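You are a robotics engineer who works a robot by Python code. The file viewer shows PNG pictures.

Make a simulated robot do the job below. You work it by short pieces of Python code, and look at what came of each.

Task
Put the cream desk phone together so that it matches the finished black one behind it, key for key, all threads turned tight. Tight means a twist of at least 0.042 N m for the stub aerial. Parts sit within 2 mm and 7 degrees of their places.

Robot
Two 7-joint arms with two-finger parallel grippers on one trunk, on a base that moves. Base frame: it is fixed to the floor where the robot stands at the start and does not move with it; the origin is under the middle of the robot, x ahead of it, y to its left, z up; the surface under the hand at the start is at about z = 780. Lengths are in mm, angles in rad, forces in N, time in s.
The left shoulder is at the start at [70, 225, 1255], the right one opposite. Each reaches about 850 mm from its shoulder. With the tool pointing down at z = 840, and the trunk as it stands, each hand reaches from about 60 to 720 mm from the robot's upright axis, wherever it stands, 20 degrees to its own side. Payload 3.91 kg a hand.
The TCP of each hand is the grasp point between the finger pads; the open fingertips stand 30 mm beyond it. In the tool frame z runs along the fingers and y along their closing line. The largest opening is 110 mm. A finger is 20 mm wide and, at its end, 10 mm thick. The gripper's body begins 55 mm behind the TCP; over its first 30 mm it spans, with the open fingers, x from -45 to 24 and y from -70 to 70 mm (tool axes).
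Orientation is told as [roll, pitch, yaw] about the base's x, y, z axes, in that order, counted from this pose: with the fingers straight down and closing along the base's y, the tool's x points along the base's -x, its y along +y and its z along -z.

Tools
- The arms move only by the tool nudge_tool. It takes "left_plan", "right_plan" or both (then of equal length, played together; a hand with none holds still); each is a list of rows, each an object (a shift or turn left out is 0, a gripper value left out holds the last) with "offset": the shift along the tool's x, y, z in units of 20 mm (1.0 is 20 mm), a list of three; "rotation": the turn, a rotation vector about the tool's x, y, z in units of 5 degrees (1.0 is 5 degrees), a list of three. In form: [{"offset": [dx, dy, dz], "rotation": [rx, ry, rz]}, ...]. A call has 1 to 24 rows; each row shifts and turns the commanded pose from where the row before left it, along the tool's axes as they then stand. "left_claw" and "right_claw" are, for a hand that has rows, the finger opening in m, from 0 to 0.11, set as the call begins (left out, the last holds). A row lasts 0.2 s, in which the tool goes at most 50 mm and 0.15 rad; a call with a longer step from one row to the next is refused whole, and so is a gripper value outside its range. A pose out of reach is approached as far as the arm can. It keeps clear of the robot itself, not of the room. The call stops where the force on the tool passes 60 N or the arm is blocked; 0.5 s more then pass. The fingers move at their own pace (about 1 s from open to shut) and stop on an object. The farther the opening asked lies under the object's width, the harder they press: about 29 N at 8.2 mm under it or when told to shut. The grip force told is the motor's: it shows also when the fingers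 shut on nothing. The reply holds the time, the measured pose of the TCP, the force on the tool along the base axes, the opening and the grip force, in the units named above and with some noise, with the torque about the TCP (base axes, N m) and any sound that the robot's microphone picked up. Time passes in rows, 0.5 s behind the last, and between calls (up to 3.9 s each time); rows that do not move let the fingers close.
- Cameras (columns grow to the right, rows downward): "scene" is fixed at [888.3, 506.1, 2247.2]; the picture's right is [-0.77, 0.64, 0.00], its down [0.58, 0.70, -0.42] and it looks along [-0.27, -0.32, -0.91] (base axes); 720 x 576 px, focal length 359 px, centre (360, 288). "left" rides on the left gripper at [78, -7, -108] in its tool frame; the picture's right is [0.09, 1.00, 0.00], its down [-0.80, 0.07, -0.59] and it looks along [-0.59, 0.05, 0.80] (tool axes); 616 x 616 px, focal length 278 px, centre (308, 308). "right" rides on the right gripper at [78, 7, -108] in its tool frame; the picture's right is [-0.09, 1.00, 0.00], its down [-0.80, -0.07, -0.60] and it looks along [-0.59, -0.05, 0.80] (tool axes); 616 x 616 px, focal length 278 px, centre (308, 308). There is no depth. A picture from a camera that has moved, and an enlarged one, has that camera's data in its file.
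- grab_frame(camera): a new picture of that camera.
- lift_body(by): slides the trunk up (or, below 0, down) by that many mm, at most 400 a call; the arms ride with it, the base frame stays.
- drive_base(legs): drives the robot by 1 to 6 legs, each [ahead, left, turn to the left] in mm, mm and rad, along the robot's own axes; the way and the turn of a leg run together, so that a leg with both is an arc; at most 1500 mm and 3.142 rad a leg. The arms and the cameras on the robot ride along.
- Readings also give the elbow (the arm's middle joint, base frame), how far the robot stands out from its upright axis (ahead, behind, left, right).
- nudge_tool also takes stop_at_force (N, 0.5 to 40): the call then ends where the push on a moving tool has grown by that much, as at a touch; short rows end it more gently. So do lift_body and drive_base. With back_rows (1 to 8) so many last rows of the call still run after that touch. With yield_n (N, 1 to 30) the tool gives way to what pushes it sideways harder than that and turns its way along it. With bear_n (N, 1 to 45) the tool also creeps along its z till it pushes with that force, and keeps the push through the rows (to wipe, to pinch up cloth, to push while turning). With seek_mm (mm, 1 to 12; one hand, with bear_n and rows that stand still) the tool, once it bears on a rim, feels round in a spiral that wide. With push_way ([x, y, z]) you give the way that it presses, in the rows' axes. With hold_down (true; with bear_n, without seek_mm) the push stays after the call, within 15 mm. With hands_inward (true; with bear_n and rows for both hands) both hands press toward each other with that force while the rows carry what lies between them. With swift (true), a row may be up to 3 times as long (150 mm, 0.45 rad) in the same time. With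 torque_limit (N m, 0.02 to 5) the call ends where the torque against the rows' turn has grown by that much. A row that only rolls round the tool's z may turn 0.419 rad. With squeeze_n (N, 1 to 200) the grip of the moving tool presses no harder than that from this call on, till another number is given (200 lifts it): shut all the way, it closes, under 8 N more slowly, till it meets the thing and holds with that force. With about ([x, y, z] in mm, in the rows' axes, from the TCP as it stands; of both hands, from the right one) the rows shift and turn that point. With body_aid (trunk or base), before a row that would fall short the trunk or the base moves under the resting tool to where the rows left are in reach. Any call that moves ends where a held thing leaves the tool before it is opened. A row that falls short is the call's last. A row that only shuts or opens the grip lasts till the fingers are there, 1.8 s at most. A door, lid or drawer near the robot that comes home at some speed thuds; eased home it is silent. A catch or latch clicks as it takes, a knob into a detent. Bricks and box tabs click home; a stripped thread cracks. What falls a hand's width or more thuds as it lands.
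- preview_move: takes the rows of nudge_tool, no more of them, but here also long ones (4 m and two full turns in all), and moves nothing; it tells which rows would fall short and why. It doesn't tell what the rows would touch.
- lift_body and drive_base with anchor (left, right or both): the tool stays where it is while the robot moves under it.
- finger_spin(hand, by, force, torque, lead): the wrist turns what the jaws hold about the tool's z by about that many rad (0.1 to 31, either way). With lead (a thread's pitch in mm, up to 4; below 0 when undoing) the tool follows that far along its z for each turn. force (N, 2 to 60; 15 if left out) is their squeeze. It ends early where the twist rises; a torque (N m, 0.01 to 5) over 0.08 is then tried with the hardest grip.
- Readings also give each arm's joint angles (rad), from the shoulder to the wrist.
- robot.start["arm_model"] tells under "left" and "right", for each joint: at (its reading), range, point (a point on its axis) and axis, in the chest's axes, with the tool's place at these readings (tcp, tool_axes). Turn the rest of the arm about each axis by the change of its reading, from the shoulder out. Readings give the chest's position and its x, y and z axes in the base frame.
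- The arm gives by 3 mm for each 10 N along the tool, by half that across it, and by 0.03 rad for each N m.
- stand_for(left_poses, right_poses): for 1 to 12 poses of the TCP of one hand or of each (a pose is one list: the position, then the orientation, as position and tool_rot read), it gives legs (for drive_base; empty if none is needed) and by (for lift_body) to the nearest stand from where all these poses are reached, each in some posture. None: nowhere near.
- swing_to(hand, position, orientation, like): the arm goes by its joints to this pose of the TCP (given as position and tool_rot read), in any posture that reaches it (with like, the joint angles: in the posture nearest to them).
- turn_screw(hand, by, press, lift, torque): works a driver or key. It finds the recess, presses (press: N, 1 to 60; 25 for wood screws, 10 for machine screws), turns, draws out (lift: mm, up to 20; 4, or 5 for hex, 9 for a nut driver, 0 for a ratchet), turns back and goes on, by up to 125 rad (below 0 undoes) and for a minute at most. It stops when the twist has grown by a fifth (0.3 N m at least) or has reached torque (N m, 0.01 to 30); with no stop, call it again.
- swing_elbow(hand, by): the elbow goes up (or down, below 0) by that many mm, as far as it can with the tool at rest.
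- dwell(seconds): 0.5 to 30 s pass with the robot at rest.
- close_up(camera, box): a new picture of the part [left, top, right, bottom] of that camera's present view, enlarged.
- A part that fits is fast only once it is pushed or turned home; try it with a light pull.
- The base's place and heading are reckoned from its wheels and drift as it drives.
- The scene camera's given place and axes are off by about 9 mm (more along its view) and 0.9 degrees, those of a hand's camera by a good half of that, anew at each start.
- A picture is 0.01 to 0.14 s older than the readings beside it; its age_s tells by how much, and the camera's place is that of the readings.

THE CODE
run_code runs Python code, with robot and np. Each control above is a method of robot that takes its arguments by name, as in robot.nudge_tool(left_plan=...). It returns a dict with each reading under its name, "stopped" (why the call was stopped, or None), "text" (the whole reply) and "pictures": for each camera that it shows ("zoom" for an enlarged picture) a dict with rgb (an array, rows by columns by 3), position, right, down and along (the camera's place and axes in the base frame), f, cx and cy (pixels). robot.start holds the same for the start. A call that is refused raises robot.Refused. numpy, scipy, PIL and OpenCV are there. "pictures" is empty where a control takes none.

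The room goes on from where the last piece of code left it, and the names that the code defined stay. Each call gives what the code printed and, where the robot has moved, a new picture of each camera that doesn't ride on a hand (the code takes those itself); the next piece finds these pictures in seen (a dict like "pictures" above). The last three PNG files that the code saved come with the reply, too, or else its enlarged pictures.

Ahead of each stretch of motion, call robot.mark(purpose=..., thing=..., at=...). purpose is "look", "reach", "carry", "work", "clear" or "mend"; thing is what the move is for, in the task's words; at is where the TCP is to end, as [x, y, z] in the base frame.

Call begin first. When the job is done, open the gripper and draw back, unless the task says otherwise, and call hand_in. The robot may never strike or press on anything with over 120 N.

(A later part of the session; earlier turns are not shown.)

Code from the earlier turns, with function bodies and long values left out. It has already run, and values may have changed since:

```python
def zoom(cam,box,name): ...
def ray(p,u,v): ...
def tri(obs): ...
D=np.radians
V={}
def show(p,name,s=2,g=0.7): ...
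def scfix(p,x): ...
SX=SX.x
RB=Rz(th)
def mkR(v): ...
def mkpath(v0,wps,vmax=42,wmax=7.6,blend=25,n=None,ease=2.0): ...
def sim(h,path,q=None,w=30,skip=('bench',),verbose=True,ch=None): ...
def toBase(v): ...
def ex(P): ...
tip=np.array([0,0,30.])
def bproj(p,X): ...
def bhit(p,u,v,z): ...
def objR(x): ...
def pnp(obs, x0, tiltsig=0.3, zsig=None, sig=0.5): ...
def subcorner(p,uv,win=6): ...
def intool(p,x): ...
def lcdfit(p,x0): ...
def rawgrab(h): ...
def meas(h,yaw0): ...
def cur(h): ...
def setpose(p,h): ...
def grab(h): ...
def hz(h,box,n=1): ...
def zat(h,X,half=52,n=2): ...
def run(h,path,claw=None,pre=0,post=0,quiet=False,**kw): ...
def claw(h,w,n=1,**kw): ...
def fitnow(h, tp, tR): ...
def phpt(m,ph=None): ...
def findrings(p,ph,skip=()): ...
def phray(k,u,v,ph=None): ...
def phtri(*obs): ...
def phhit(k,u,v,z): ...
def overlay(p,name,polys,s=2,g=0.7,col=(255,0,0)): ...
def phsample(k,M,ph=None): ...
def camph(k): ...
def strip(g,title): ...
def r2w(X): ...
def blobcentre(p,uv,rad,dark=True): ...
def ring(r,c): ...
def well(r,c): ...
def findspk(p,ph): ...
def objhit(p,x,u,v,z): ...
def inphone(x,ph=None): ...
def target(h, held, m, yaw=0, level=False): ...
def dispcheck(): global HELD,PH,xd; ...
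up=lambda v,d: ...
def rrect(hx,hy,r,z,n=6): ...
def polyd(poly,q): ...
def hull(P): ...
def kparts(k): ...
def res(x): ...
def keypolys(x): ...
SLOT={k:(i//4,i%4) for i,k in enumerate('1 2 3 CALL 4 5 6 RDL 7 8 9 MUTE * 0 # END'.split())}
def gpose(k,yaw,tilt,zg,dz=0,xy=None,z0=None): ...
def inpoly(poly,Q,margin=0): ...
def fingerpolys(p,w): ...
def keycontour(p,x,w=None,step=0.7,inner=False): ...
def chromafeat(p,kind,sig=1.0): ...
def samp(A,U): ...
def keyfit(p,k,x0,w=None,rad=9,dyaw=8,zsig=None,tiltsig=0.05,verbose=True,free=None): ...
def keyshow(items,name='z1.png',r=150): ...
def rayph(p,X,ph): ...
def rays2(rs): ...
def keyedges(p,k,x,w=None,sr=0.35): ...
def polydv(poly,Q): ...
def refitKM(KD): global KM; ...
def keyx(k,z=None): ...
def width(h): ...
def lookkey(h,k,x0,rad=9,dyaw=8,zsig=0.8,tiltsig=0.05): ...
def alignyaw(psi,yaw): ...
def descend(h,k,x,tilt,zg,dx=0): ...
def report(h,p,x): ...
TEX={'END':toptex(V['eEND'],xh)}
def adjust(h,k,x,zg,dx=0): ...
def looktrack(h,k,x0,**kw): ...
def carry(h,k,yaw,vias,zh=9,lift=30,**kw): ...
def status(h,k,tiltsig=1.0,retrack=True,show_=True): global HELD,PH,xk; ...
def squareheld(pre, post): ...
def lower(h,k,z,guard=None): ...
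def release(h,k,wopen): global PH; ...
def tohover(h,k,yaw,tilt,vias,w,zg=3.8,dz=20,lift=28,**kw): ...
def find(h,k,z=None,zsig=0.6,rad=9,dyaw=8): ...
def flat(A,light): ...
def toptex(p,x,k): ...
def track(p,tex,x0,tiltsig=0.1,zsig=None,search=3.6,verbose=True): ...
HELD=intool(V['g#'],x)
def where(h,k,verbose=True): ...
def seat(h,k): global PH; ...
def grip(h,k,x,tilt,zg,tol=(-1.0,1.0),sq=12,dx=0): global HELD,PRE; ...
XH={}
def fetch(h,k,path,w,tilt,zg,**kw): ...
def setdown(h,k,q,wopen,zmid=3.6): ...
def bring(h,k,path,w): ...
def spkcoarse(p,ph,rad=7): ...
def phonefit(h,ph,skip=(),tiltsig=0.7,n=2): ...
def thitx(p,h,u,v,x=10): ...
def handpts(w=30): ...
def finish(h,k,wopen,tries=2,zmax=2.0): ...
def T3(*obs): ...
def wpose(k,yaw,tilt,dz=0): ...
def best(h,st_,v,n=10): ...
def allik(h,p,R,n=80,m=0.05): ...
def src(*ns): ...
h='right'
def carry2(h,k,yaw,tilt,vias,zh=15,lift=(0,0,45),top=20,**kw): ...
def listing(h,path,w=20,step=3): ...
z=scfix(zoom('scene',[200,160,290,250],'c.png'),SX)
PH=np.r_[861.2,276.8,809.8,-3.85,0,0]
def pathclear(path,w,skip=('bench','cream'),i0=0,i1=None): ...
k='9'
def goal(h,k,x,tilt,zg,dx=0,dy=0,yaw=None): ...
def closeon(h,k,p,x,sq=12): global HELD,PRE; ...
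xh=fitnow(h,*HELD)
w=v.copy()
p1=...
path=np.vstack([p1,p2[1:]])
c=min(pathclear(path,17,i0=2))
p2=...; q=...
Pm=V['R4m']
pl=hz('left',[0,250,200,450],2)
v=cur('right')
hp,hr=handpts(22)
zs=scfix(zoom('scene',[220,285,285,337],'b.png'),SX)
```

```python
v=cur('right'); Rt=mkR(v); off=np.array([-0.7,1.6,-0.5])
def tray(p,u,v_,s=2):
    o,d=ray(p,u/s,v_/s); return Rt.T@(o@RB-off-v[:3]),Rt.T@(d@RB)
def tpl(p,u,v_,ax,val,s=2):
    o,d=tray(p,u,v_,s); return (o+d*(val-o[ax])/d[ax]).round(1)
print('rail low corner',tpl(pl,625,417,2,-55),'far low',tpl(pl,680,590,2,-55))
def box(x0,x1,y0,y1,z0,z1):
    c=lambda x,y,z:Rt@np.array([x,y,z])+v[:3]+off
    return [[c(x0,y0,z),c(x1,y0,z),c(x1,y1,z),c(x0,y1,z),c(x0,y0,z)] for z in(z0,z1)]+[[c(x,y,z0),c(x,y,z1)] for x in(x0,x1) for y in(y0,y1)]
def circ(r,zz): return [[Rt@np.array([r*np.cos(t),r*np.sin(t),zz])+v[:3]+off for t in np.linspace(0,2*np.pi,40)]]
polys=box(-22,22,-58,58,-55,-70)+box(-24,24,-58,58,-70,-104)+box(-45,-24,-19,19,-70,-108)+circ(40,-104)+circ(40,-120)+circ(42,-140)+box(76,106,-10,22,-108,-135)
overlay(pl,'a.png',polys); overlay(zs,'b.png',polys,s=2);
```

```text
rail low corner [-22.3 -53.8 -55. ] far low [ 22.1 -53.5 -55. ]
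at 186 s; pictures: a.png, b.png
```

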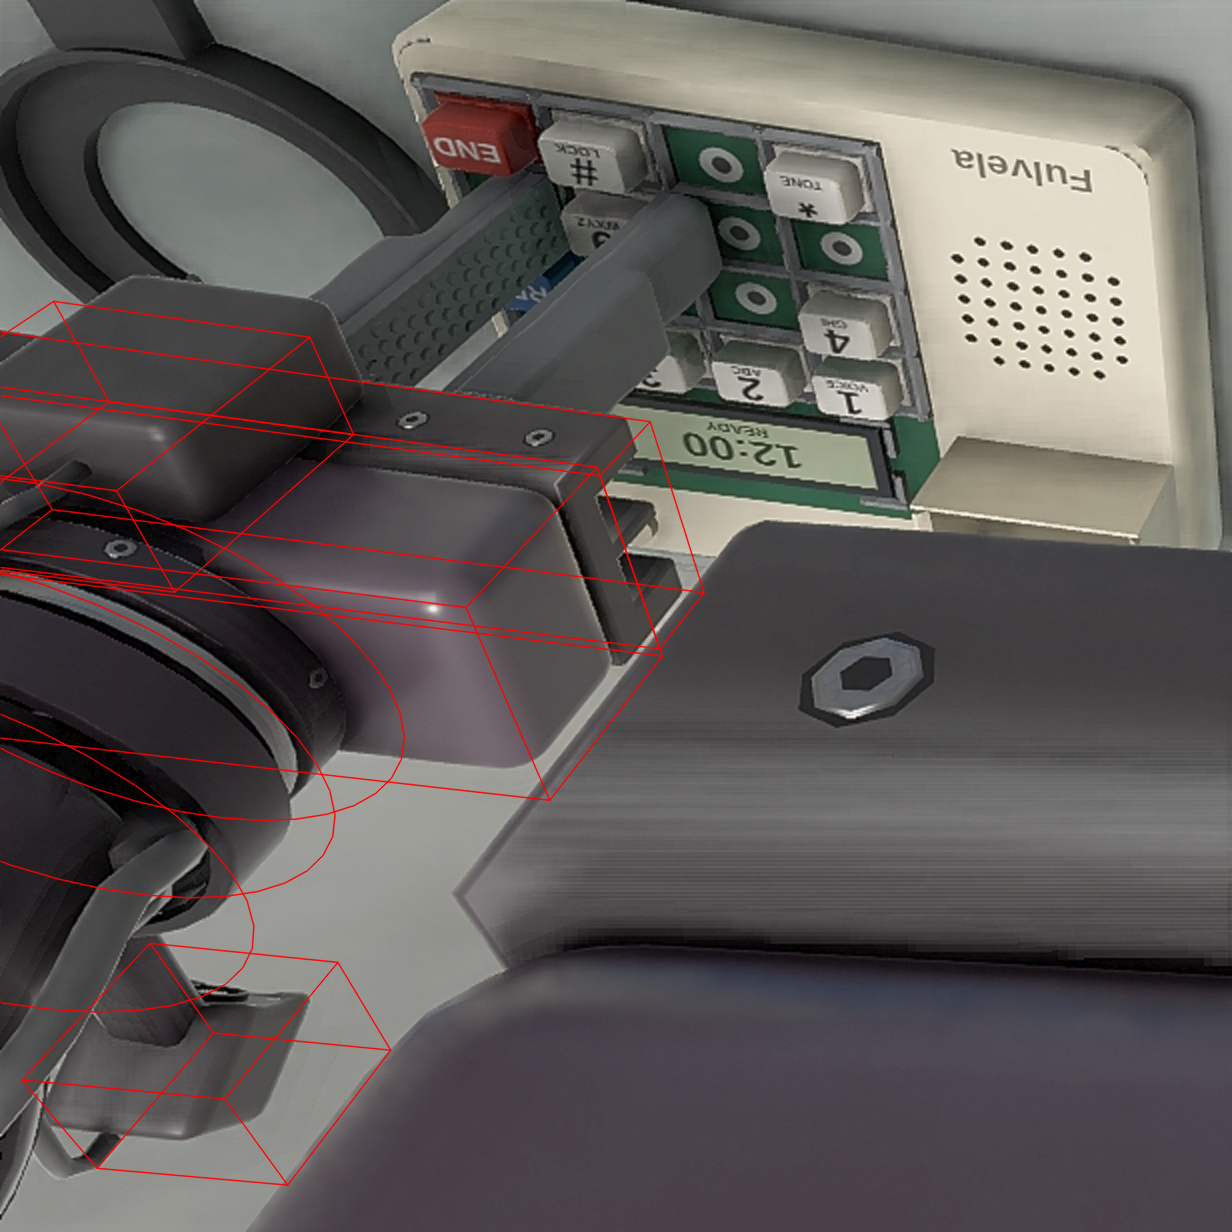

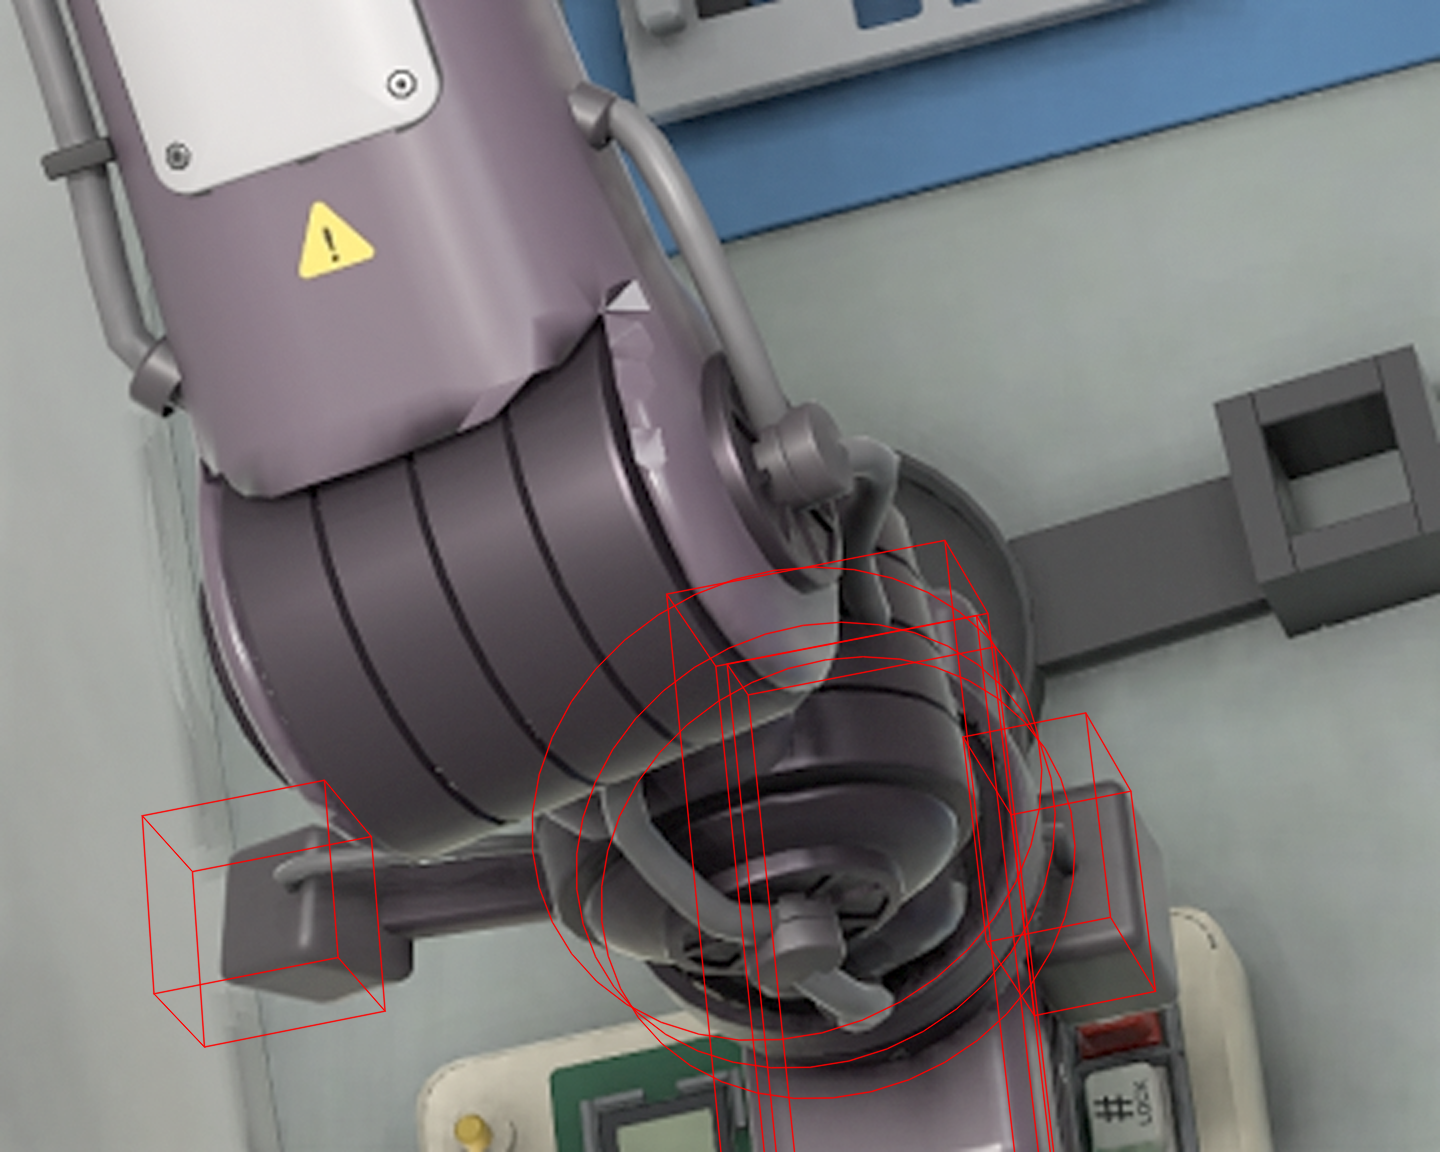

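```python
PmB=dict(Pm); PmB['position']=Pm['position']+RB@np.array([-4,-1,0.])
G=V['Rg1']
for nm,a_,b_ in [('base corner',(757,300),(397,358)),('socket top front +b',(765,410),(352,396)),('collar low front -b',(612,511),(196,393)),('collar low front +b',(716,503),(280,440)),('collar top front +b',(664,587),(205,497)),('collar top front -b',(570,600),(105,431)),('head low front +b',(445,482),(68,258))]:
    X,rs=tri([(PmB,a_[0]/2,a_[1]/2),(G,b_[0]/2,b_[1]/2)]); print(nm,(X@RB).round(1),rs)
E1=np.array([761.5,-497.3,930.2])
def cyl(c0,c1,r,n=24,m=8):
    c0,c1=np.array(c0,float),np.array(c1,float); ax=(c1-c0)/np.linalg.norm(c1-c0); u=np.cross(ax,[0.3,1,0.1]); u/=np.linalg.norm(u); w_=np.cross(ax,u)
    return np.array([[c0+(c1-c0)*t+r*(np.cos(a)*u+np.sin(a)*w_) for a in np.linspace(0,2*np.pi,n+1)] for t in np.linspace(0,1,m)])
C=cyl(E1,E1+np.array([1,0,-1])*38,14.5,m=4)
overlay(PmB,'a.png',list(C)); zB=dict(z); zB['position']=z['position']+RB@np.array([-4,-1,0.]); overlay(zB,'b.png',list(C));
```

```text
base corner [ 784.9 -413.6  779.9] [0.4, 0.4]
socket top front +b [ 808.6 -419.8  797.4] [4.2, 4.2]
collar low front -b [ 807.4 -451.   854. ] [0.0, 0.0]
collar low front +b [ 818.1 -428.   838.1] [1.2, 1.2]
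collar top front +b [ 812.  -424.8  892.4] [1.2, 1.2]
collar top front -b [ 812.4 -455.   889. ] [0.3, 0.3]
head low front +b [ 779.8 -479.7  871.6] [0.1, 0.1]
at 186 s; pictures: a.png, b.png
```

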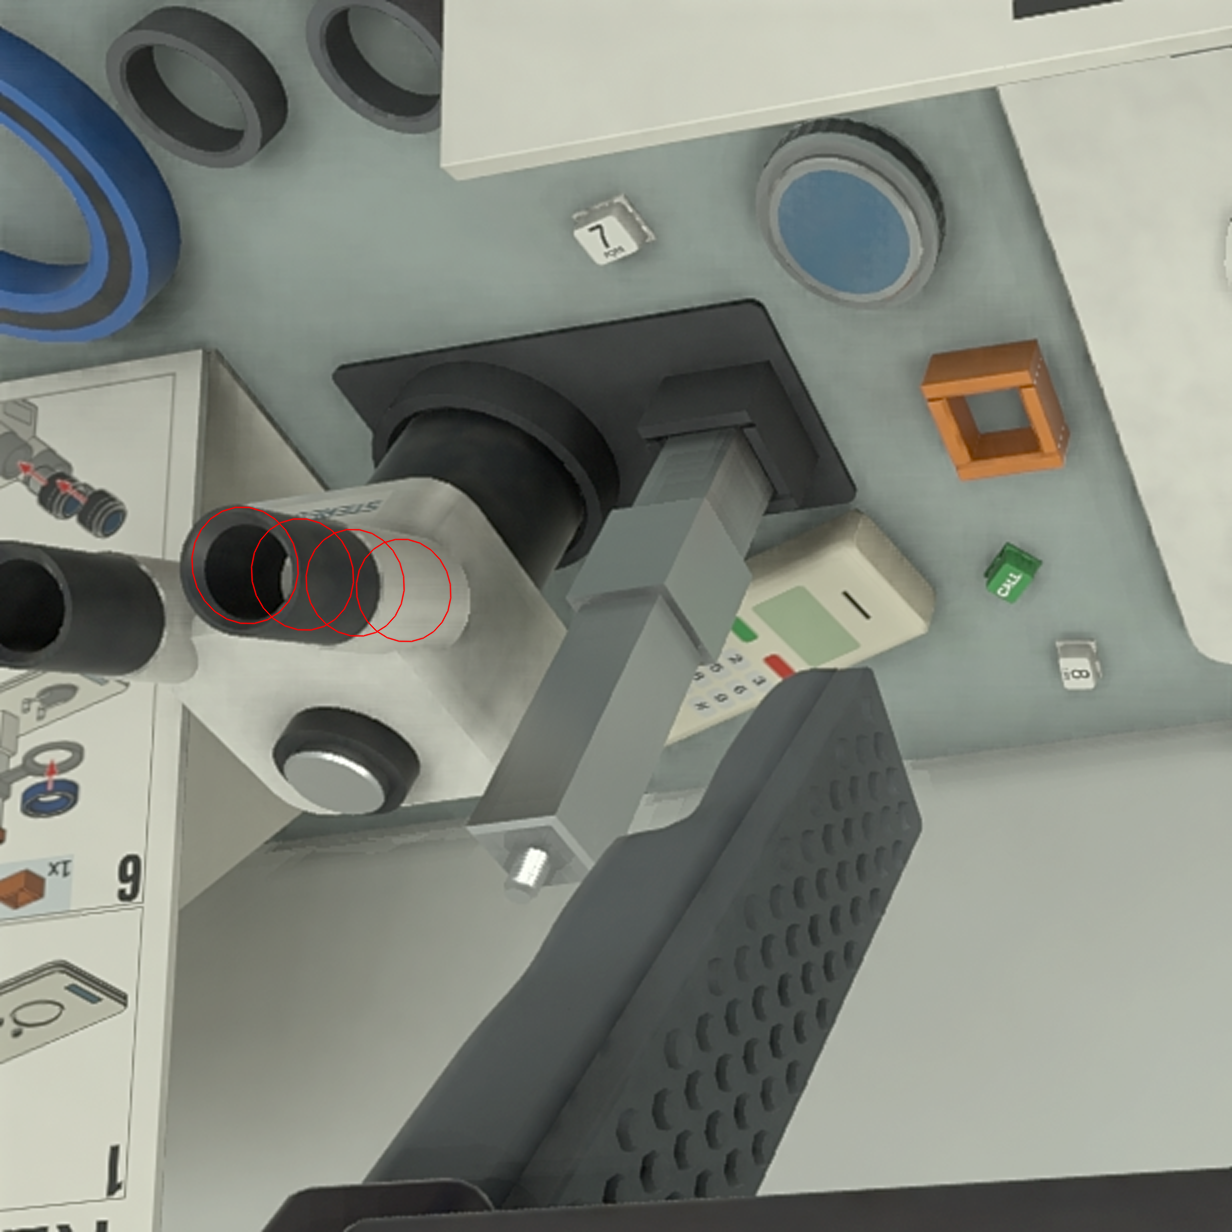

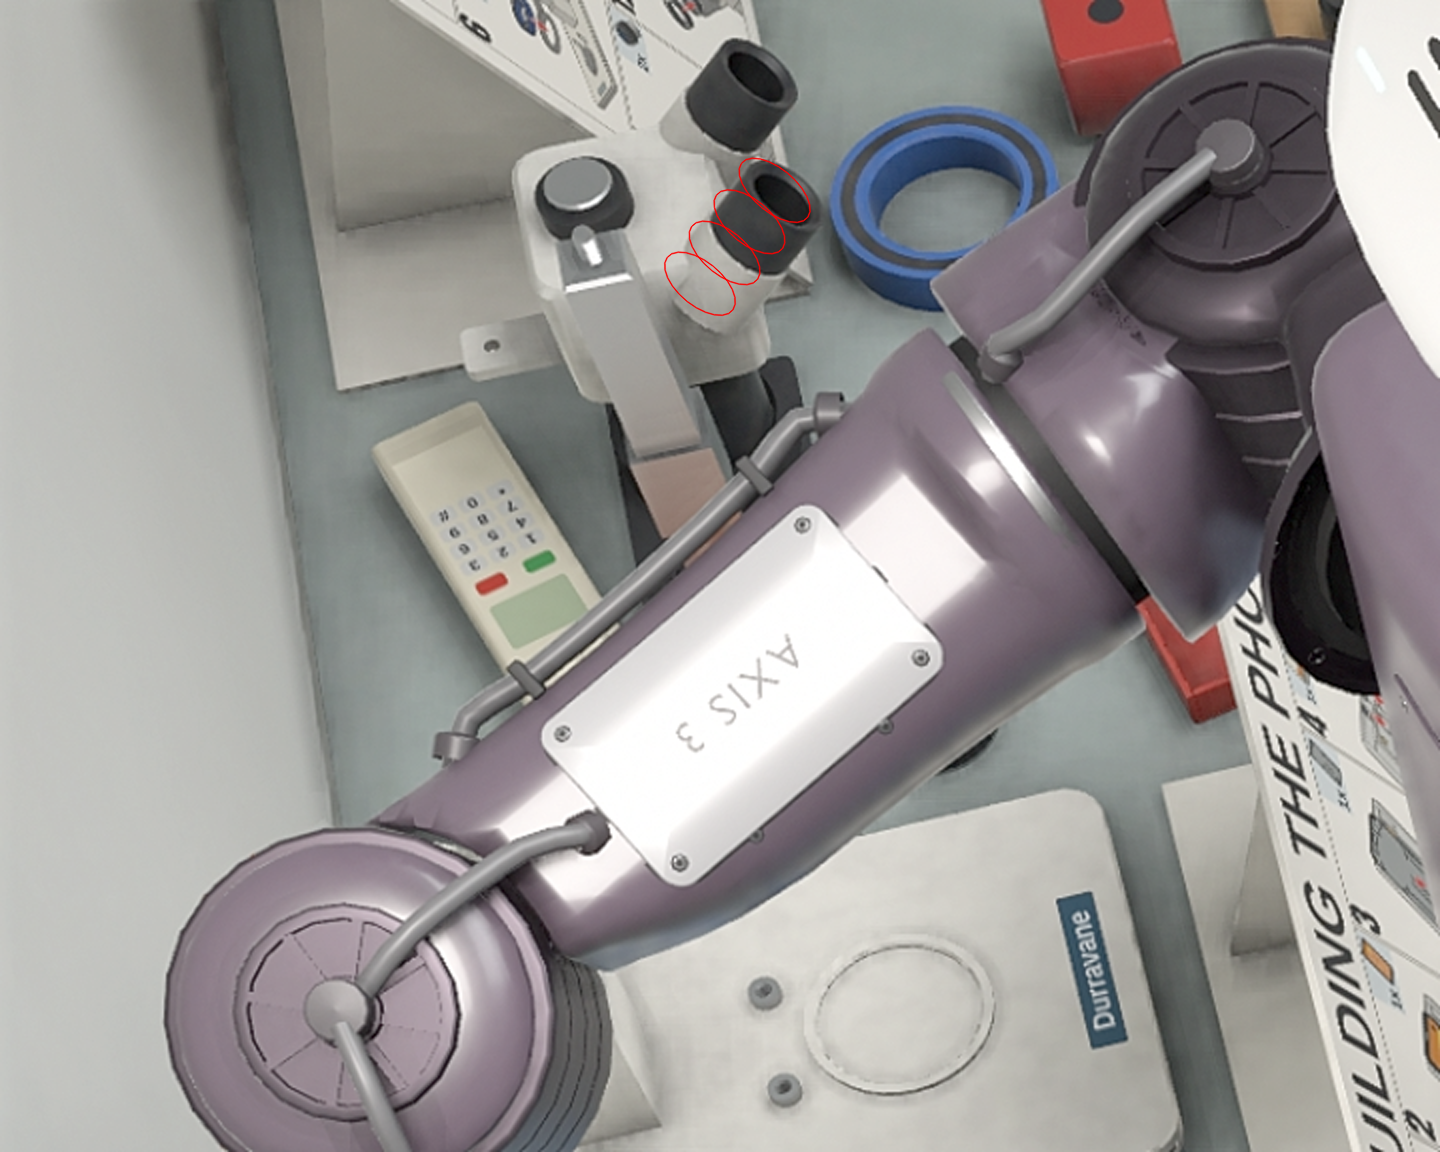

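```python
from scipy.spatial import cKDTree
def boxpts(x0,x1,y0,y1,z0,z1,d=3):
    g=[np.linspace(a,b,max(2,int(abs(b-a)/d)+1)) for a,b in((x0,x1),(y0,y1),(z0,z1))]; P=np.stack(np.meshgrid(*g,indexing='ij'),-1)
    m=np.zeros(P.shape[:3],bool); m[[0,-1]]=m[:,[0,-1]]=m[:,:,[0,-1]]=True; return P[m]
def handcloud(w):
    P=[boxpts(-22.5,22.5,-54.5,54.5,-55,-69),boxpts(-24,24,-55,55,-69,-102),boxpts(-45,-24,-17,17,-62,-100),cyl([0,0,-102],[0,0,-155],38,48,18).reshape(-1,3),cyl([0,0,-155],[0,0,-225],48,48,18).reshape(-1,3),boxpts(72,100,-8,22,-102,-134),boxpts(36,75,0,14,-108,-128)]
    for s in(-1,1): P+=[boxpts(-10,10,s*w/2,s*(w/2+10.8),3,30,2),boxpts(-10,10,s*w/2,s*(w/2+14.8),-55,3)]
    return np.vstack(P)
def disc(c,ax,r): 
    return np.vstack([cyl(c,np.array(c)+np.array(ax)*0.01,rr,36,1).reshape(-1,3) for rr in np.linspace(2,r,6)])
ax=np.array([np.sin(D(36)),0,-np.cos(D(36))])
MIC={'eye':np.vstack([np.vstack([cyl(E,E+ax*50,16.5,48,25).reshape(-1,3),disc(E,ax,16.5)]) for E in(E1+[-1,0,0],E1+[-2,-56,2])]),
     'head':boxpts(780,866,-572,-477,862,905),'post':np.vstack([boxpts(810,842,-453,-422,780,980),boxpts(807,845,-456,-420,850,894)]),'micbase':boxpts(784,862,-561,-413,780,788),'zoomtube':cyl([822,-520,785],[822,-520,865],30,48,20).reshape(-1,3)}
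MT={n:cKDTree(P) for n,P in MIC.items()}
def micclear(v,w):
    P=handcloud(w)@mkR(v).T+v[:3]; return {n:round(float(t.query(P)[0].min()),1) for n,t in MT.items()}
overlay(PmB,'a.png',list(cyl(E1+[-1,0,0],E1+[-1,0,0]+ax*50,16.5,m=4))); overlay(zB,'b.png',list(cyl(E1+[-1,0,0],E1+[-1,0,0]+ax*50,16.5,m=4)))
for yaw in (10.5,6.5):
  for t in (18,21,24,27):
    for ro in (0,-4,4):
        g=gpose('7',yaw,t,2.2); tp_=g[:3]+mkR(g)@tip; g[5]=ro; g[:3]=tp_-mkR(g)@tip; g[:2]+=-1.5*mkR(g)[:2,0]; print(yaw,t,ro,micclear(g,24))
```

```text
10.5 18 0 {'eye': 0.9, 'head': 17.5, 'post': 32.5, 'micbase': 13.1, 'zoomtube': 34.0}
10.5 18 -4 {'eye': 1.0, 'head': 19.7, 'post': 33.9, 'micbase': 13.7, 'zoomtube': 38.9}
10.5 18 4 {'eye': 1.0, 'head': 12.7, 'post': 32.0, 'micbase': 12.7, 'zoomtube': 29.5}
10.5 21 0 {'eye': 5.9, 'head': 20.4, 'post': 37.8, 'micbase': 13.4, 'zoomtube': 37.9}
10.5 21 -4 {'eye': 6.8, 'head': 24.4, 'post': 39.2, 'micbase': 14.2, 'zoomtube': 42.8}
10.5 21 4 {'eye': 6.8, 'head': 14.3, 'post': 37.3, 'micbase': 12.8, 'zoomtube': 33.6}
10.5 24 0 {'eye': 12.6, 'head': 22.9, 'post': 41.1, 'micbase': 13.7, 'zoomtube': 41.9}
10.5 24 -4 {'eye': 13.3, 'head': 28.6, 'post': 41.6, 'micbase': 14.7, 'zoomtube': 45.5}
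10.5 24 4 {'eye': 11.6, 'head': 17.5, 'post': 40.6, 'micbase': 13.0, 'zoomtube': 37.6}
10.5 27 0 {'eye': 19.2, 'head': 26.2, 'post': 41.4, 'micbase': 14.2, 'zoomtube': 45.3}
10.5 27 -4 {'eye': 19.8, 'head': 31.5, 'post': 41.9, 'micbase': 15.2, 'zoomtube': 45.7}
10.5 27 4 {'eye': 13.8, 'head': 21.6, 'post': 40.8, 'micbase': 13.2, 'zoomtube': 41.6}
6.5 18 0 {'eye': 3.0, 'head': 18.2, 'post': 33.7, 'micbase': 14.6, 'zoomtube': 37.4}
6.5 18 -4 {'eye': 3.9, 'head': 23.1, 'post': 34.4, 'micbase': 15.2, 'zoomtube': 41.8}
6.5 18 4 {'eye': 4.0, 'head': 12.0, 'post': 33.3, 'micbase': 14.2, 'zoomtube': 33.5}
6.5 21 0 {'eye': 9.2, 'head': 20.2, 'post': 39.0, 'micbase': 14.9, 'zoomtube': 41.5}
6.5 21 -4 {'eye': 10.2, 'head': 26.2, 'post': 39.8, 'micbase': 15.6, 'zoomtube': 45.7}
6.5 21 4 {'eye': 9.7, 'head': 14.6, 'post': 38.6, 'micbase': 14.3, 'zoomtube': 37.7}
6.5 24 0 {'eye': 15.9, 'head': 23.3, 'post': 42.3, 'micbase': 15.2, 'zoomtube': 45.4}
6.5 24 -4 {'eye': 16.6, 'head': 28.7, 'post': 42.7, 'micbase': 16.1, 'zoomtube': 45.9}
6.5 24 4 {'eye': 12.6, 'head': 18.4, 'post': 41.8, 'micbase': 14.4, 'zoomtube': 41.8}
6.5 27 0 {'eye': 22.5, 'head': 27.1, 'post': 42.5, 'micbase': 15.6, 'zoomtube': 45.6}
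6.5 27 -4 {'eye': 23.0, 'head': 32.0, 'post': 42.9, 'micbase': 16.6, 'zoomtube': 46.1}
6.5 27 4 {'eye': 15.8, 'head': 22.9, 'post': 42.0, 'micbase': 14.7, 'zoomtube': 45.2}
at 186 s; pictures: a.png, b.png
```

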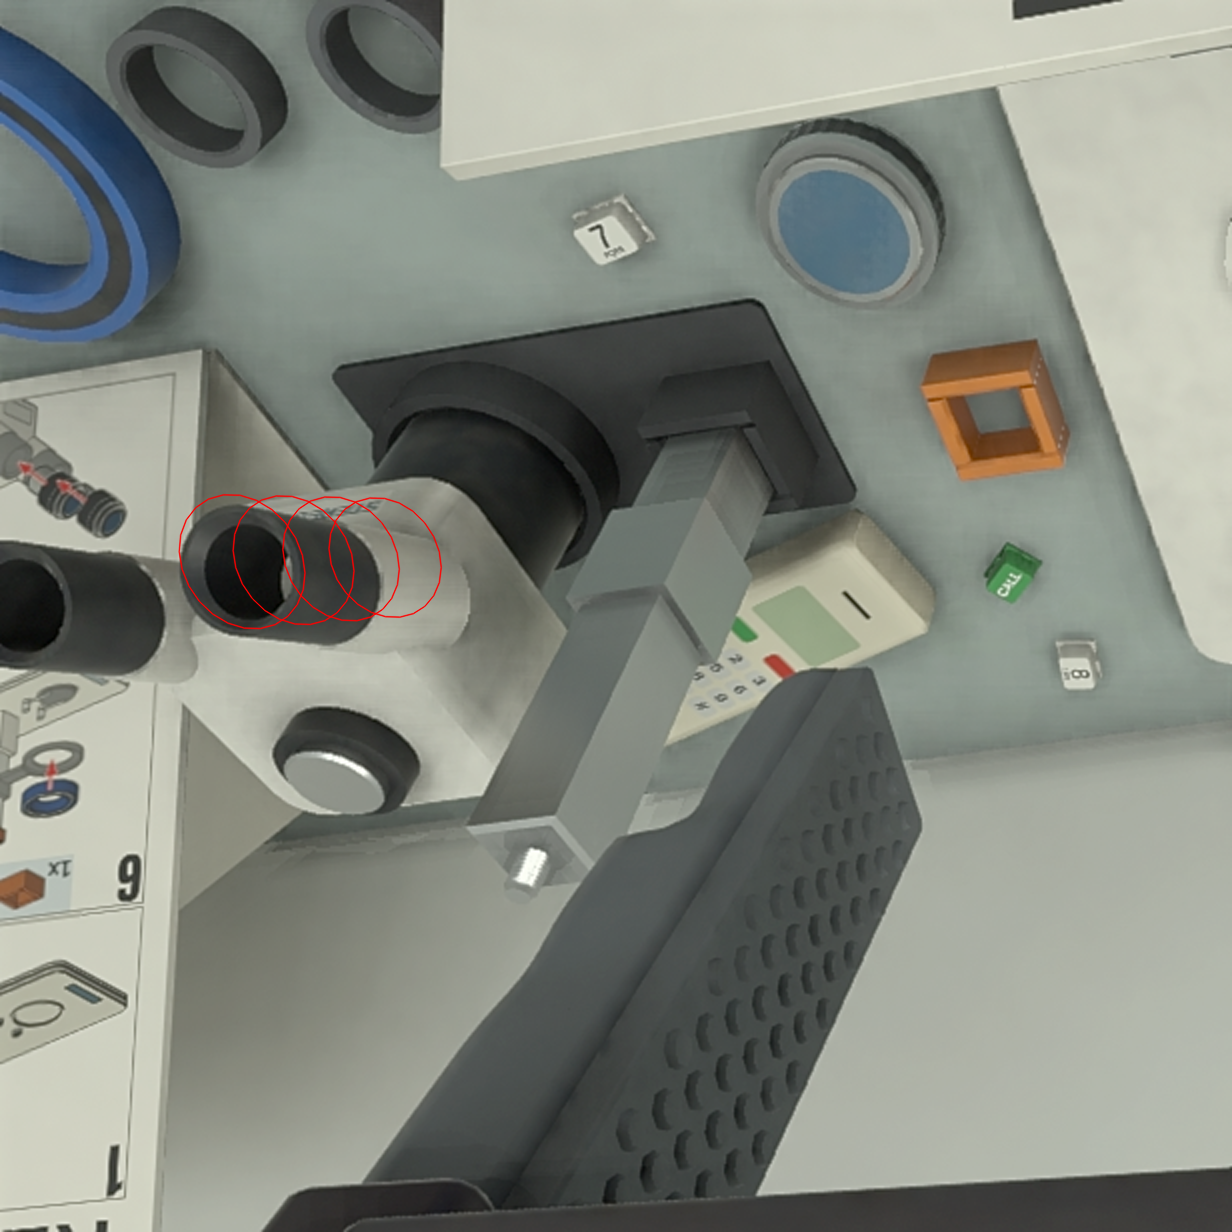

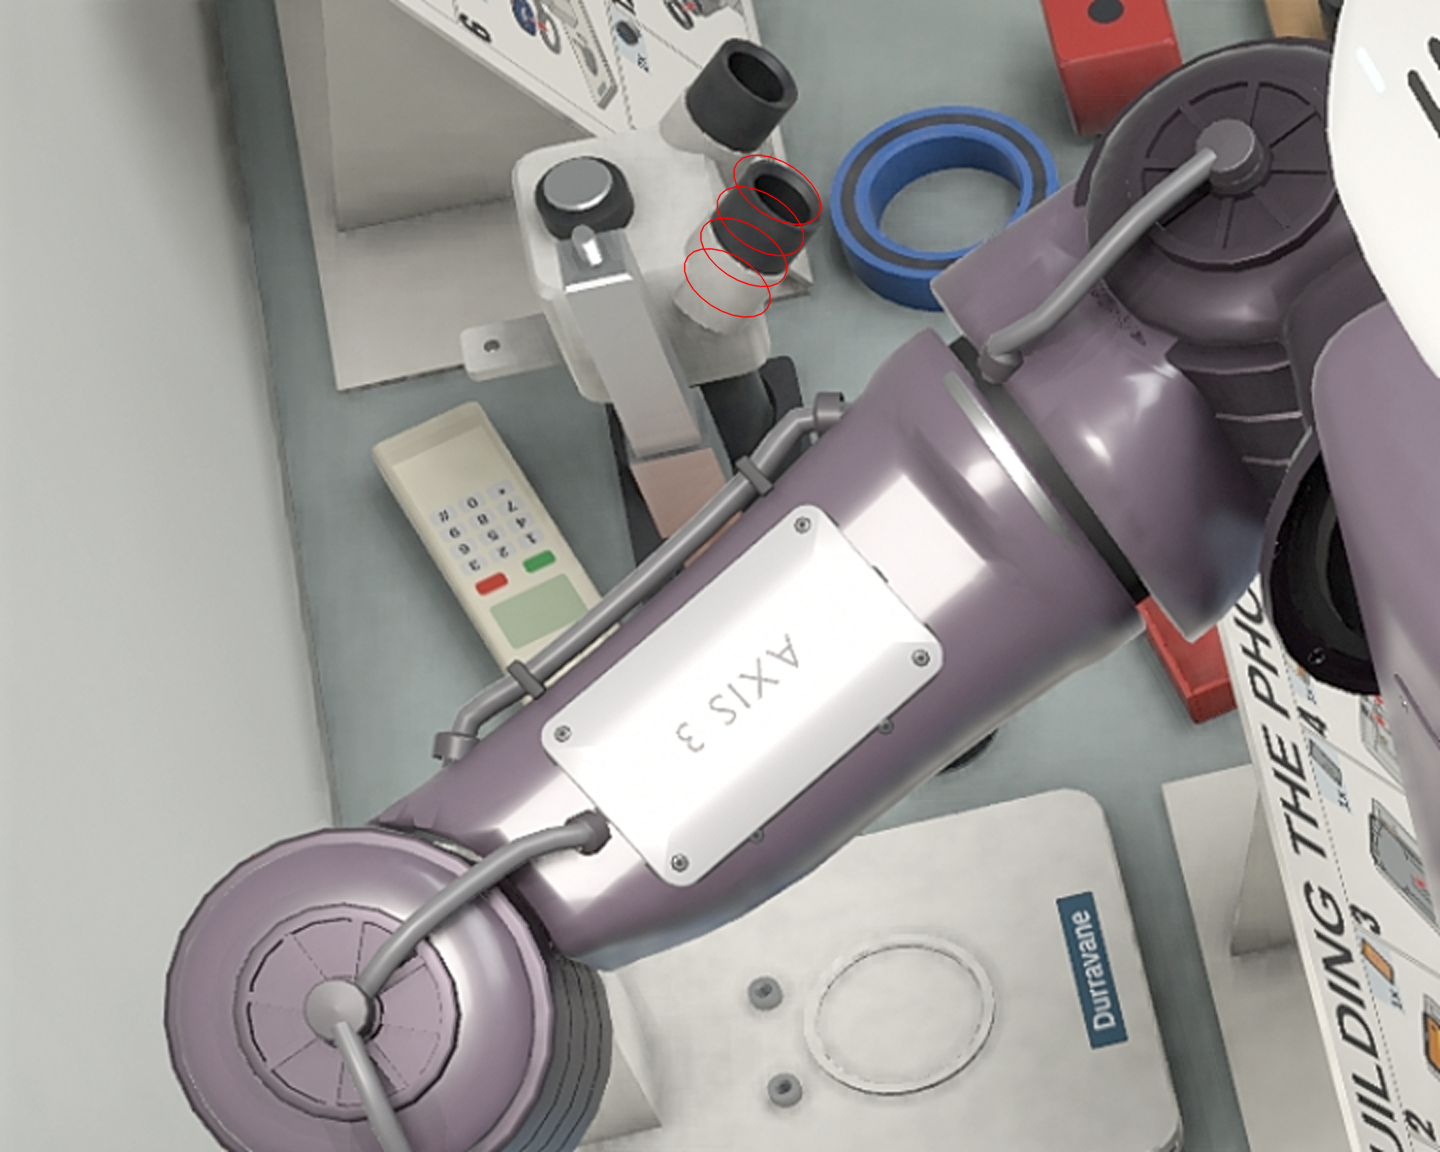

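```python
PH=np.r_[861.2,276.4,809.7,-3.9,0,0]
k='7'; v=cur(h); g=gpose(k,9.5,22,2.3); hv=g.copy(); hv[:3]+=-24*mkR(g)[:,2]+np.array([-5,0,0])
p1=mkpath(v,[v+[0,0,28,0,0,0],[815,180,915,148,0],[790,-120,945,88,0],[750,-300,935,48,2]],wmax=8.2,vmax=44,ease=1.2)
p2=mkpath(p1[-1],[[725,-405,890,18,14],hv+[-8,3,18,1,0,0],hv],wmax=7,vmax=36,ease=1.8)
path=np.vstack([p1,p2[1:]]); print(len(p1)-1,len(p2)-1)
o=sim(h,path,w=24,skip=('bench','cream','eyep2','michead','micpost'))
for i in range(15,len(path)): print(i,path[i].round(0),o[i][1],o[i][2],min(micclear(path[i],24).items(),key=lambda t:t[1]),o[i][4].round(2))
```

```text
18 9
right: rows 27, ikfail [], arm (36.6, 'wall', 5)@4, hand (18.2, 'ring2', 65)@27, self 114, end q [ 1.8   2.44 -2.36  1.4  -0.65  0.21  0.78] elbow [ 465. -311. 1259.]
15 [ 767. -222.  939.   65.    1.    0.] (92.6, 'card11', 13) (58.9, 'card11', 41) ('post', 143.0) [ 1.41  2.16 -1.99  2.24 -1.05 -0.24  0.77]
16 [ 759. -258.  937.   57.    2.    0.] (83.9, 'card11', 13) (47.5, 'card11', 50) ('post', 115.9) [ 1.4   2.24 -1.99  2.17 -1.03 -0.19  0.77]
17 [ 752. -289.  936.   50.    2.    0.] (76.7, 'card11', 13) (43.6, 'card11', 50) ('post', 85.6) [ 1.41  2.29 -1.99  2.1  -1.02 -0.14  0.78]
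18 [ 750. -300.  935.   48.    2.    0.] (74.2, 'card11', 13) (44.0, 'card11', 41) ('post', 76.9) [ 1.41  2.3  -1.99  2.07 -1.01 -0.13  0.78]
19 [ 749. -305.  933.   47.    3.    0.] (70.7, 'card11', 13) (42.7, 'card11', 41) ('post', 72.9) [ 1.41  2.31 -2.    2.05 -1.   -0.11  0.78]
20 [ 745. -320.  926.   42.    4.    0.] (60.3, 'card11', 13) (38.5, 'card11', 41) ('post', 64.5) [ 1.43  2.34 -2.03  2.   -0.96 -0.08  0.78]
21 [ 740. -342.  917.   36.    7.    0.] (49.0, 'card11', 13) (32.5, 'card11', 41) ('post', 51.0) [ 1.46  2.38 -2.08  1.92 -0.91 -0.03  0.78]
22 [ 734. -365.  907.   29.    9.    0.] (44.3, 'card11', 13) (30.0, 'card11', 41) ('post', 40.5) [ 1.5   2.41 -2.12  1.84 -0.87  0.02  0.79]
23 [ 729. -388.  897.   23.   12.    0.] (46.8, 'card11', 13) (38.6, 'card11', 41) ('eye', 48.1) [ 1.55  2.43 -2.16  1.75 -0.82  0.06  0.81]
24 [ 725. -412.  883.   17.   15.    0.] (55.2, 'card11', 13) (46.8, 'lens', 79) ('eye', 25.9) [ 1.61  2.46 -2.21  1.65 -0.77  0.11  0.81]
25 [ 724. -436.  861.   12.   20.    0.] (71.1, 'card11', 13) (35.4, 'lens', 78) ('eye', 10.6) [ 1.7   2.46 -2.28  1.51 -0.69  0.18  0.79]
26 [ 729. -446.  843.   10.   22.    0.] (58.3, 'eyep2', 14) (21.5, 'ring2', 65) ('eye', 13.4) [ 1.78  2.45 -2.34  1.43 -0.66  0.2   0.78]
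27 [ 731. -448.  836.   10.   22.    0.] (52.3, 'eyep2', 14) (18.2, 'ring2', 65) ('eye', 14.8) [ 1.8   2.44 -2.36  1.4  -0.65  0.21  0.78]
at 186 s; pictures: none, as the robot has not moved
```

```python
wp2=[[720,-398,888,17,15],hv+[-16,5,17,0,0,0],hv]
p2=mkpath(p1[-1],wp2,wmax=7,vmax=36,ease=1.8)
c=[min(micclear(a,24).values()) for a in p2]; o=sim(h,np.vstack([p1,p2[1:]]),w=24,skip=('bench','cream','eyep2','michead','micpost')); print(c)
robot.mark(purpose='reach',thing='7 key',at=toBase(g))
if min(c)>13 and min(oo[2][0] for oo in o[3:])>14:
    r=run(h,p1,claw=24); V['Rg2']=grab(h)
    if not r['stopped']:
        r=run(h,mkpath(cur(h),wp2,wmax=7,vmax=36,ease=1.8))
        p,x=find(h,k); keyshow([(p,x)],r=250); V['R7']=grab(h); show(V['R7'],'a.png')
        zs=scfix(zoom('scene',[220,160,280,208],'b.png'),SX)
```

```text
right: rows 27, ikfail [], arm (36.6, 'wall', 5)@4, hand (18.2, 'ring2', 65)@27, self 114, end q [ 1.8   2.44 -2.36  1.4  -0.65  0.2   0.78] elbow [ 465. -310. 1259.]
[76.9, 72.9, 65.2, 53.1, 45.8, 54.1, 33.2, 19.1, 16.6, 14.8]
  [right] t=190.9 stop=None est=[ 749.9 -300.3  936.    48.     1.9    0.2] dev=[-0.2 -0.5  1.7  0.1 -0.2  0.4] w=24.0 grip=0.2 F=[-1.1, -0.7, 0.3] q=[ 1.42  2.31 -1.99  2.08 -1.03 -0.13  0.78] elbow=[ 496. -334. 1346.] {"right joints allow a turn about the tool's z of": [2.269, -4.014]}
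  [right] t=193.2 stop=None est=[ 730.5 -448.9  835.2    9.6   21.9   -0.1] dev=[-0.9 -1.2 -1.1  0.1 -0.1 -0.2] w=24.0 grip=0.1 F=[0.3, -0.2, 0.8] q=[ 1.65  2.34 -2.46  1.44 -0.43  0.28  0.95] elbow=[ 486. -328. 1293.] {"right joints allow a turn about the tool's z of": [2.269, -4.189]}
  key 7: [ 753.82 -444.46  781.66 -169.35   -0.02    0.02] n=156/157 med=0.026mm
  free-depth [ 753.82 -444.46  781.66 -169.36]
at 193 s; pictures: scene, z1.png, a.png, b.png
```

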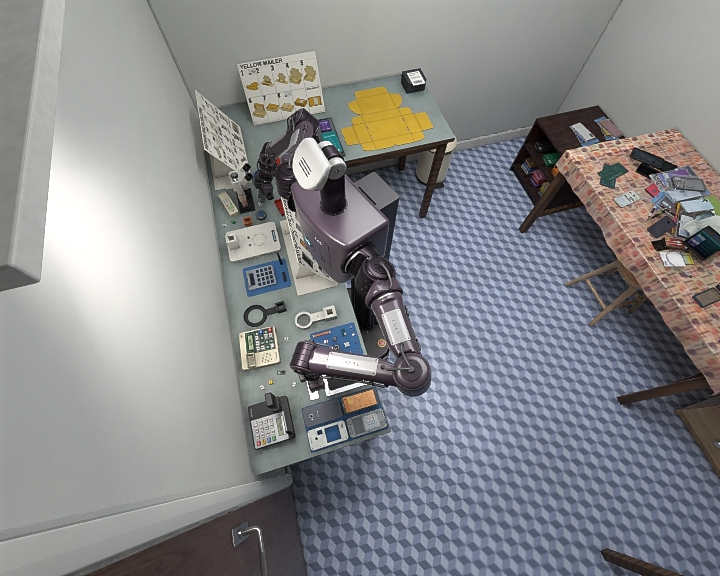

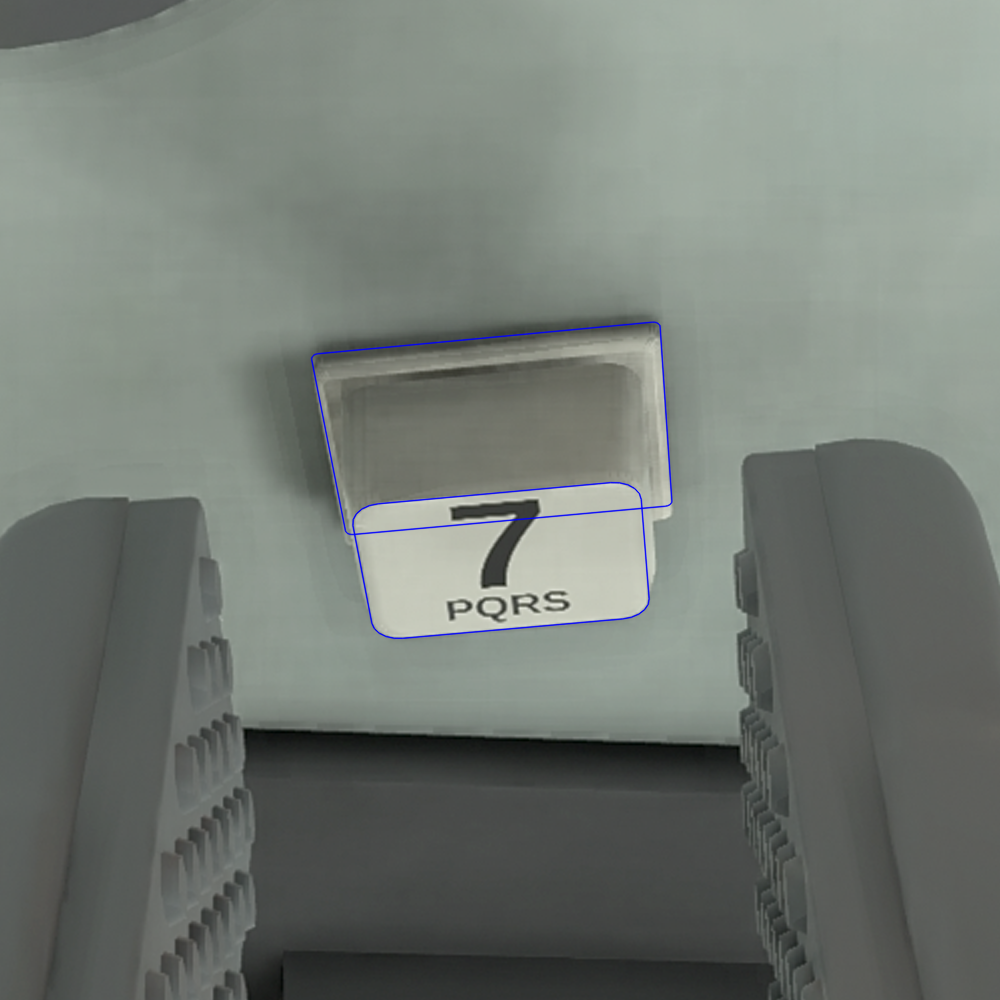

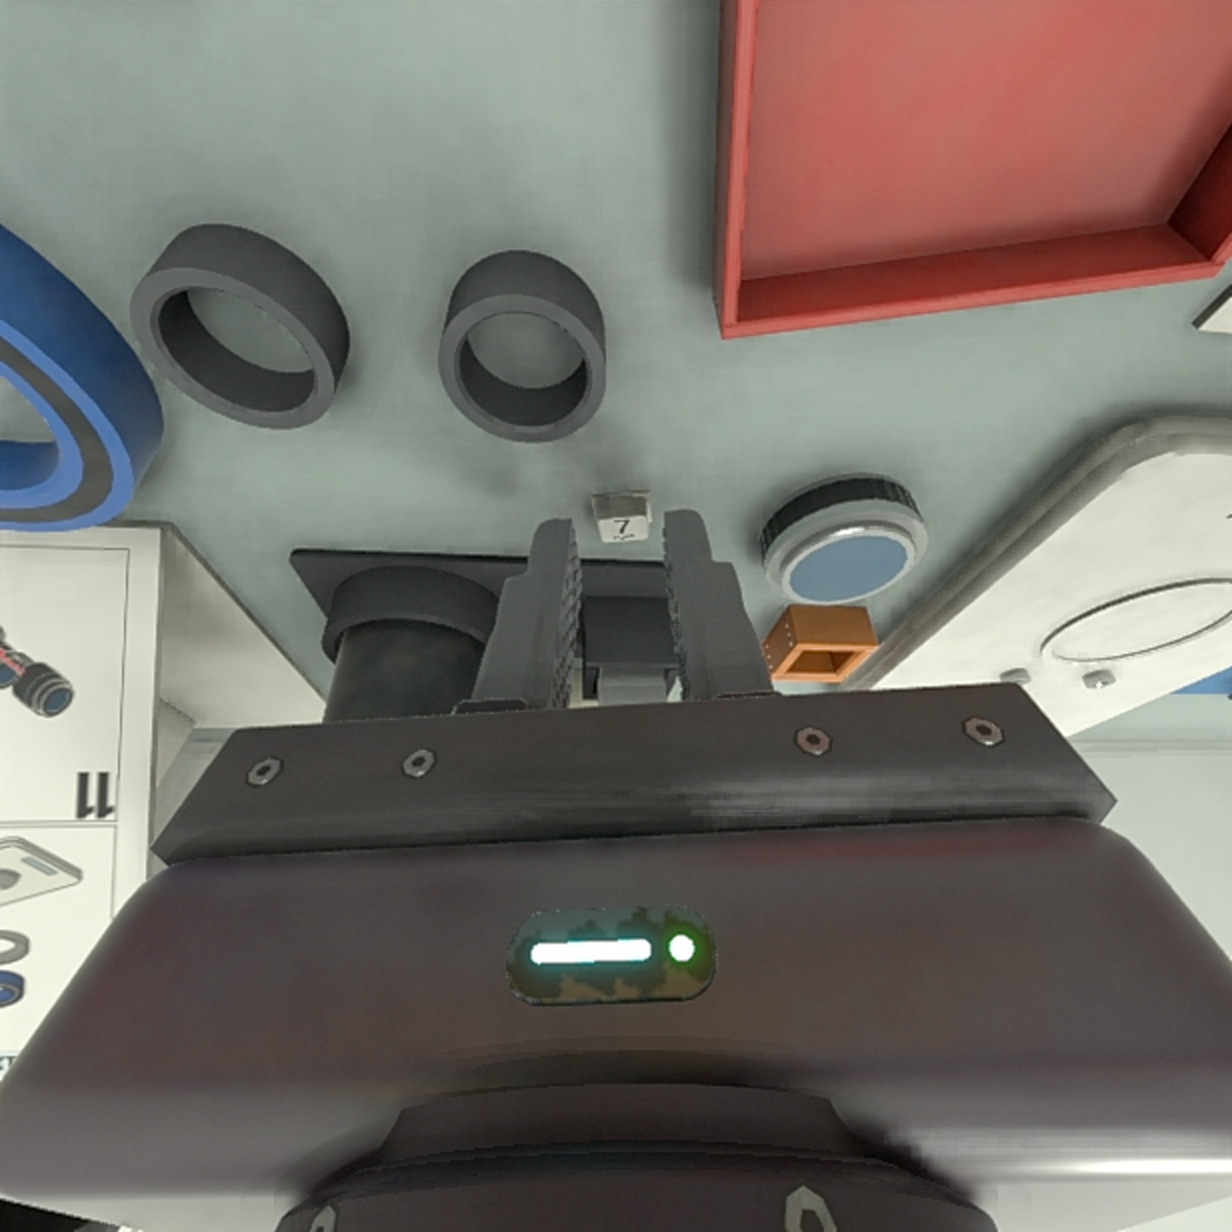

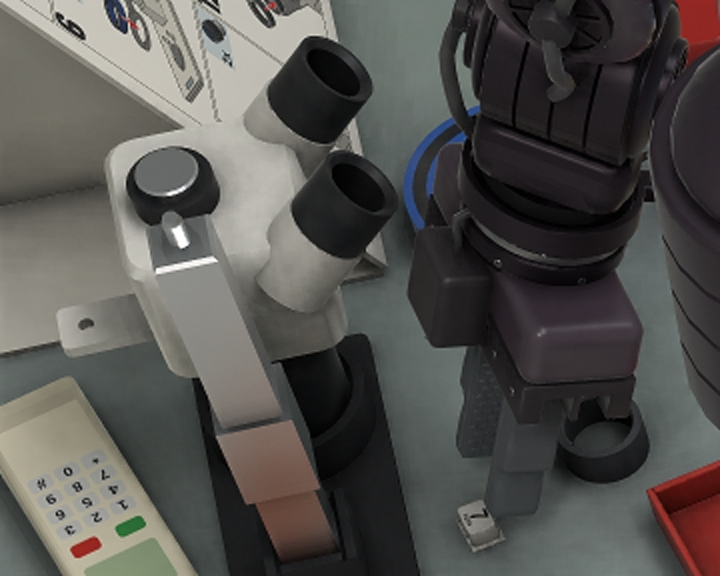

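```python
TEX[k]=toptex(p,x,k); XH[k]=x
g=goal(h,k,x,22,2.2,dx=-1.5,yaw=10.0); v=cur(h); mid=g.copy(); mid[:3]-=9*mkR(g)[:,2]
print((g-v).round(1))
r=run(h,mkpath(v,[mid,g],vmax=5,blend=2),stop_at_force=5)
if not r['stopped']:
    p,x=looktrack(h,k,x); d,lz=report(h,p,x); keyshow([(p,x)],r=280)
    if lz>3.4 or abs(d[1])>2:
        g=goal(h,k,x,22,2.2,dx=-1.5,yaw=cur(h)[3]); r=run(h,mkpath(cur(h),[g],n=1)); p,x=looktrack(h,k,x); d,lz=report(h,p,x)
    if 1.3<lz<3.5 and -0.8<d[0]<4: closeon(h,k,p,x)
```

```text
[ 13.6   2.7 -19.8   0.4   0.1   0.1]
  [right] t=194.9 stop=None est=[ 744.2 -446.3  815.5   10.    22.    -0. ] dev=[ 0.7 -0.6  0.7  0.  -0.1 -0. ] w=24.0 grip=0.0 F=[0.2, 0.0, 0.3] q=[ 1.74  2.29 -2.53  1.38 -0.42  0.27  0.95] elbow=[ 499. -331. 1275.] {"right joints allow a turn about the tool's z of": [2.443, -4.014]}
  track: [ 753.91 -444.87  780.67 -169.34    0.03    0.  ] ncc=0.995
  tips off key: along 1.45 across 0.30; low corner 3.30 above key foot; yaw err -0.7
  [right] t=196.2 stop=None est=[ 744.3 -446.3  815.7   10.    22.    -0. ] dev=[ 0.5 -0.1  1.2  0.1  0.1 -0.1] w=15.7 grip=10.2 F=[-0.33, -0.17, 0.52] q=[ 1.74  2.3  -2.53  1.38 -0.42  0.27  0.95] elbow=[ 502. -331. 1277.] {"right joints allow a turn about the tool's z of": [2.443, -4.014]}
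  track: [ 753.8  -444.59  780.85 -169.12    0.04   -0.36] ncc=0.981
  pre [ 3.98 -0.3  35.99] held [ 4.12  0.03 35.93]
at 196 s; pictures: scene, z1.png
```

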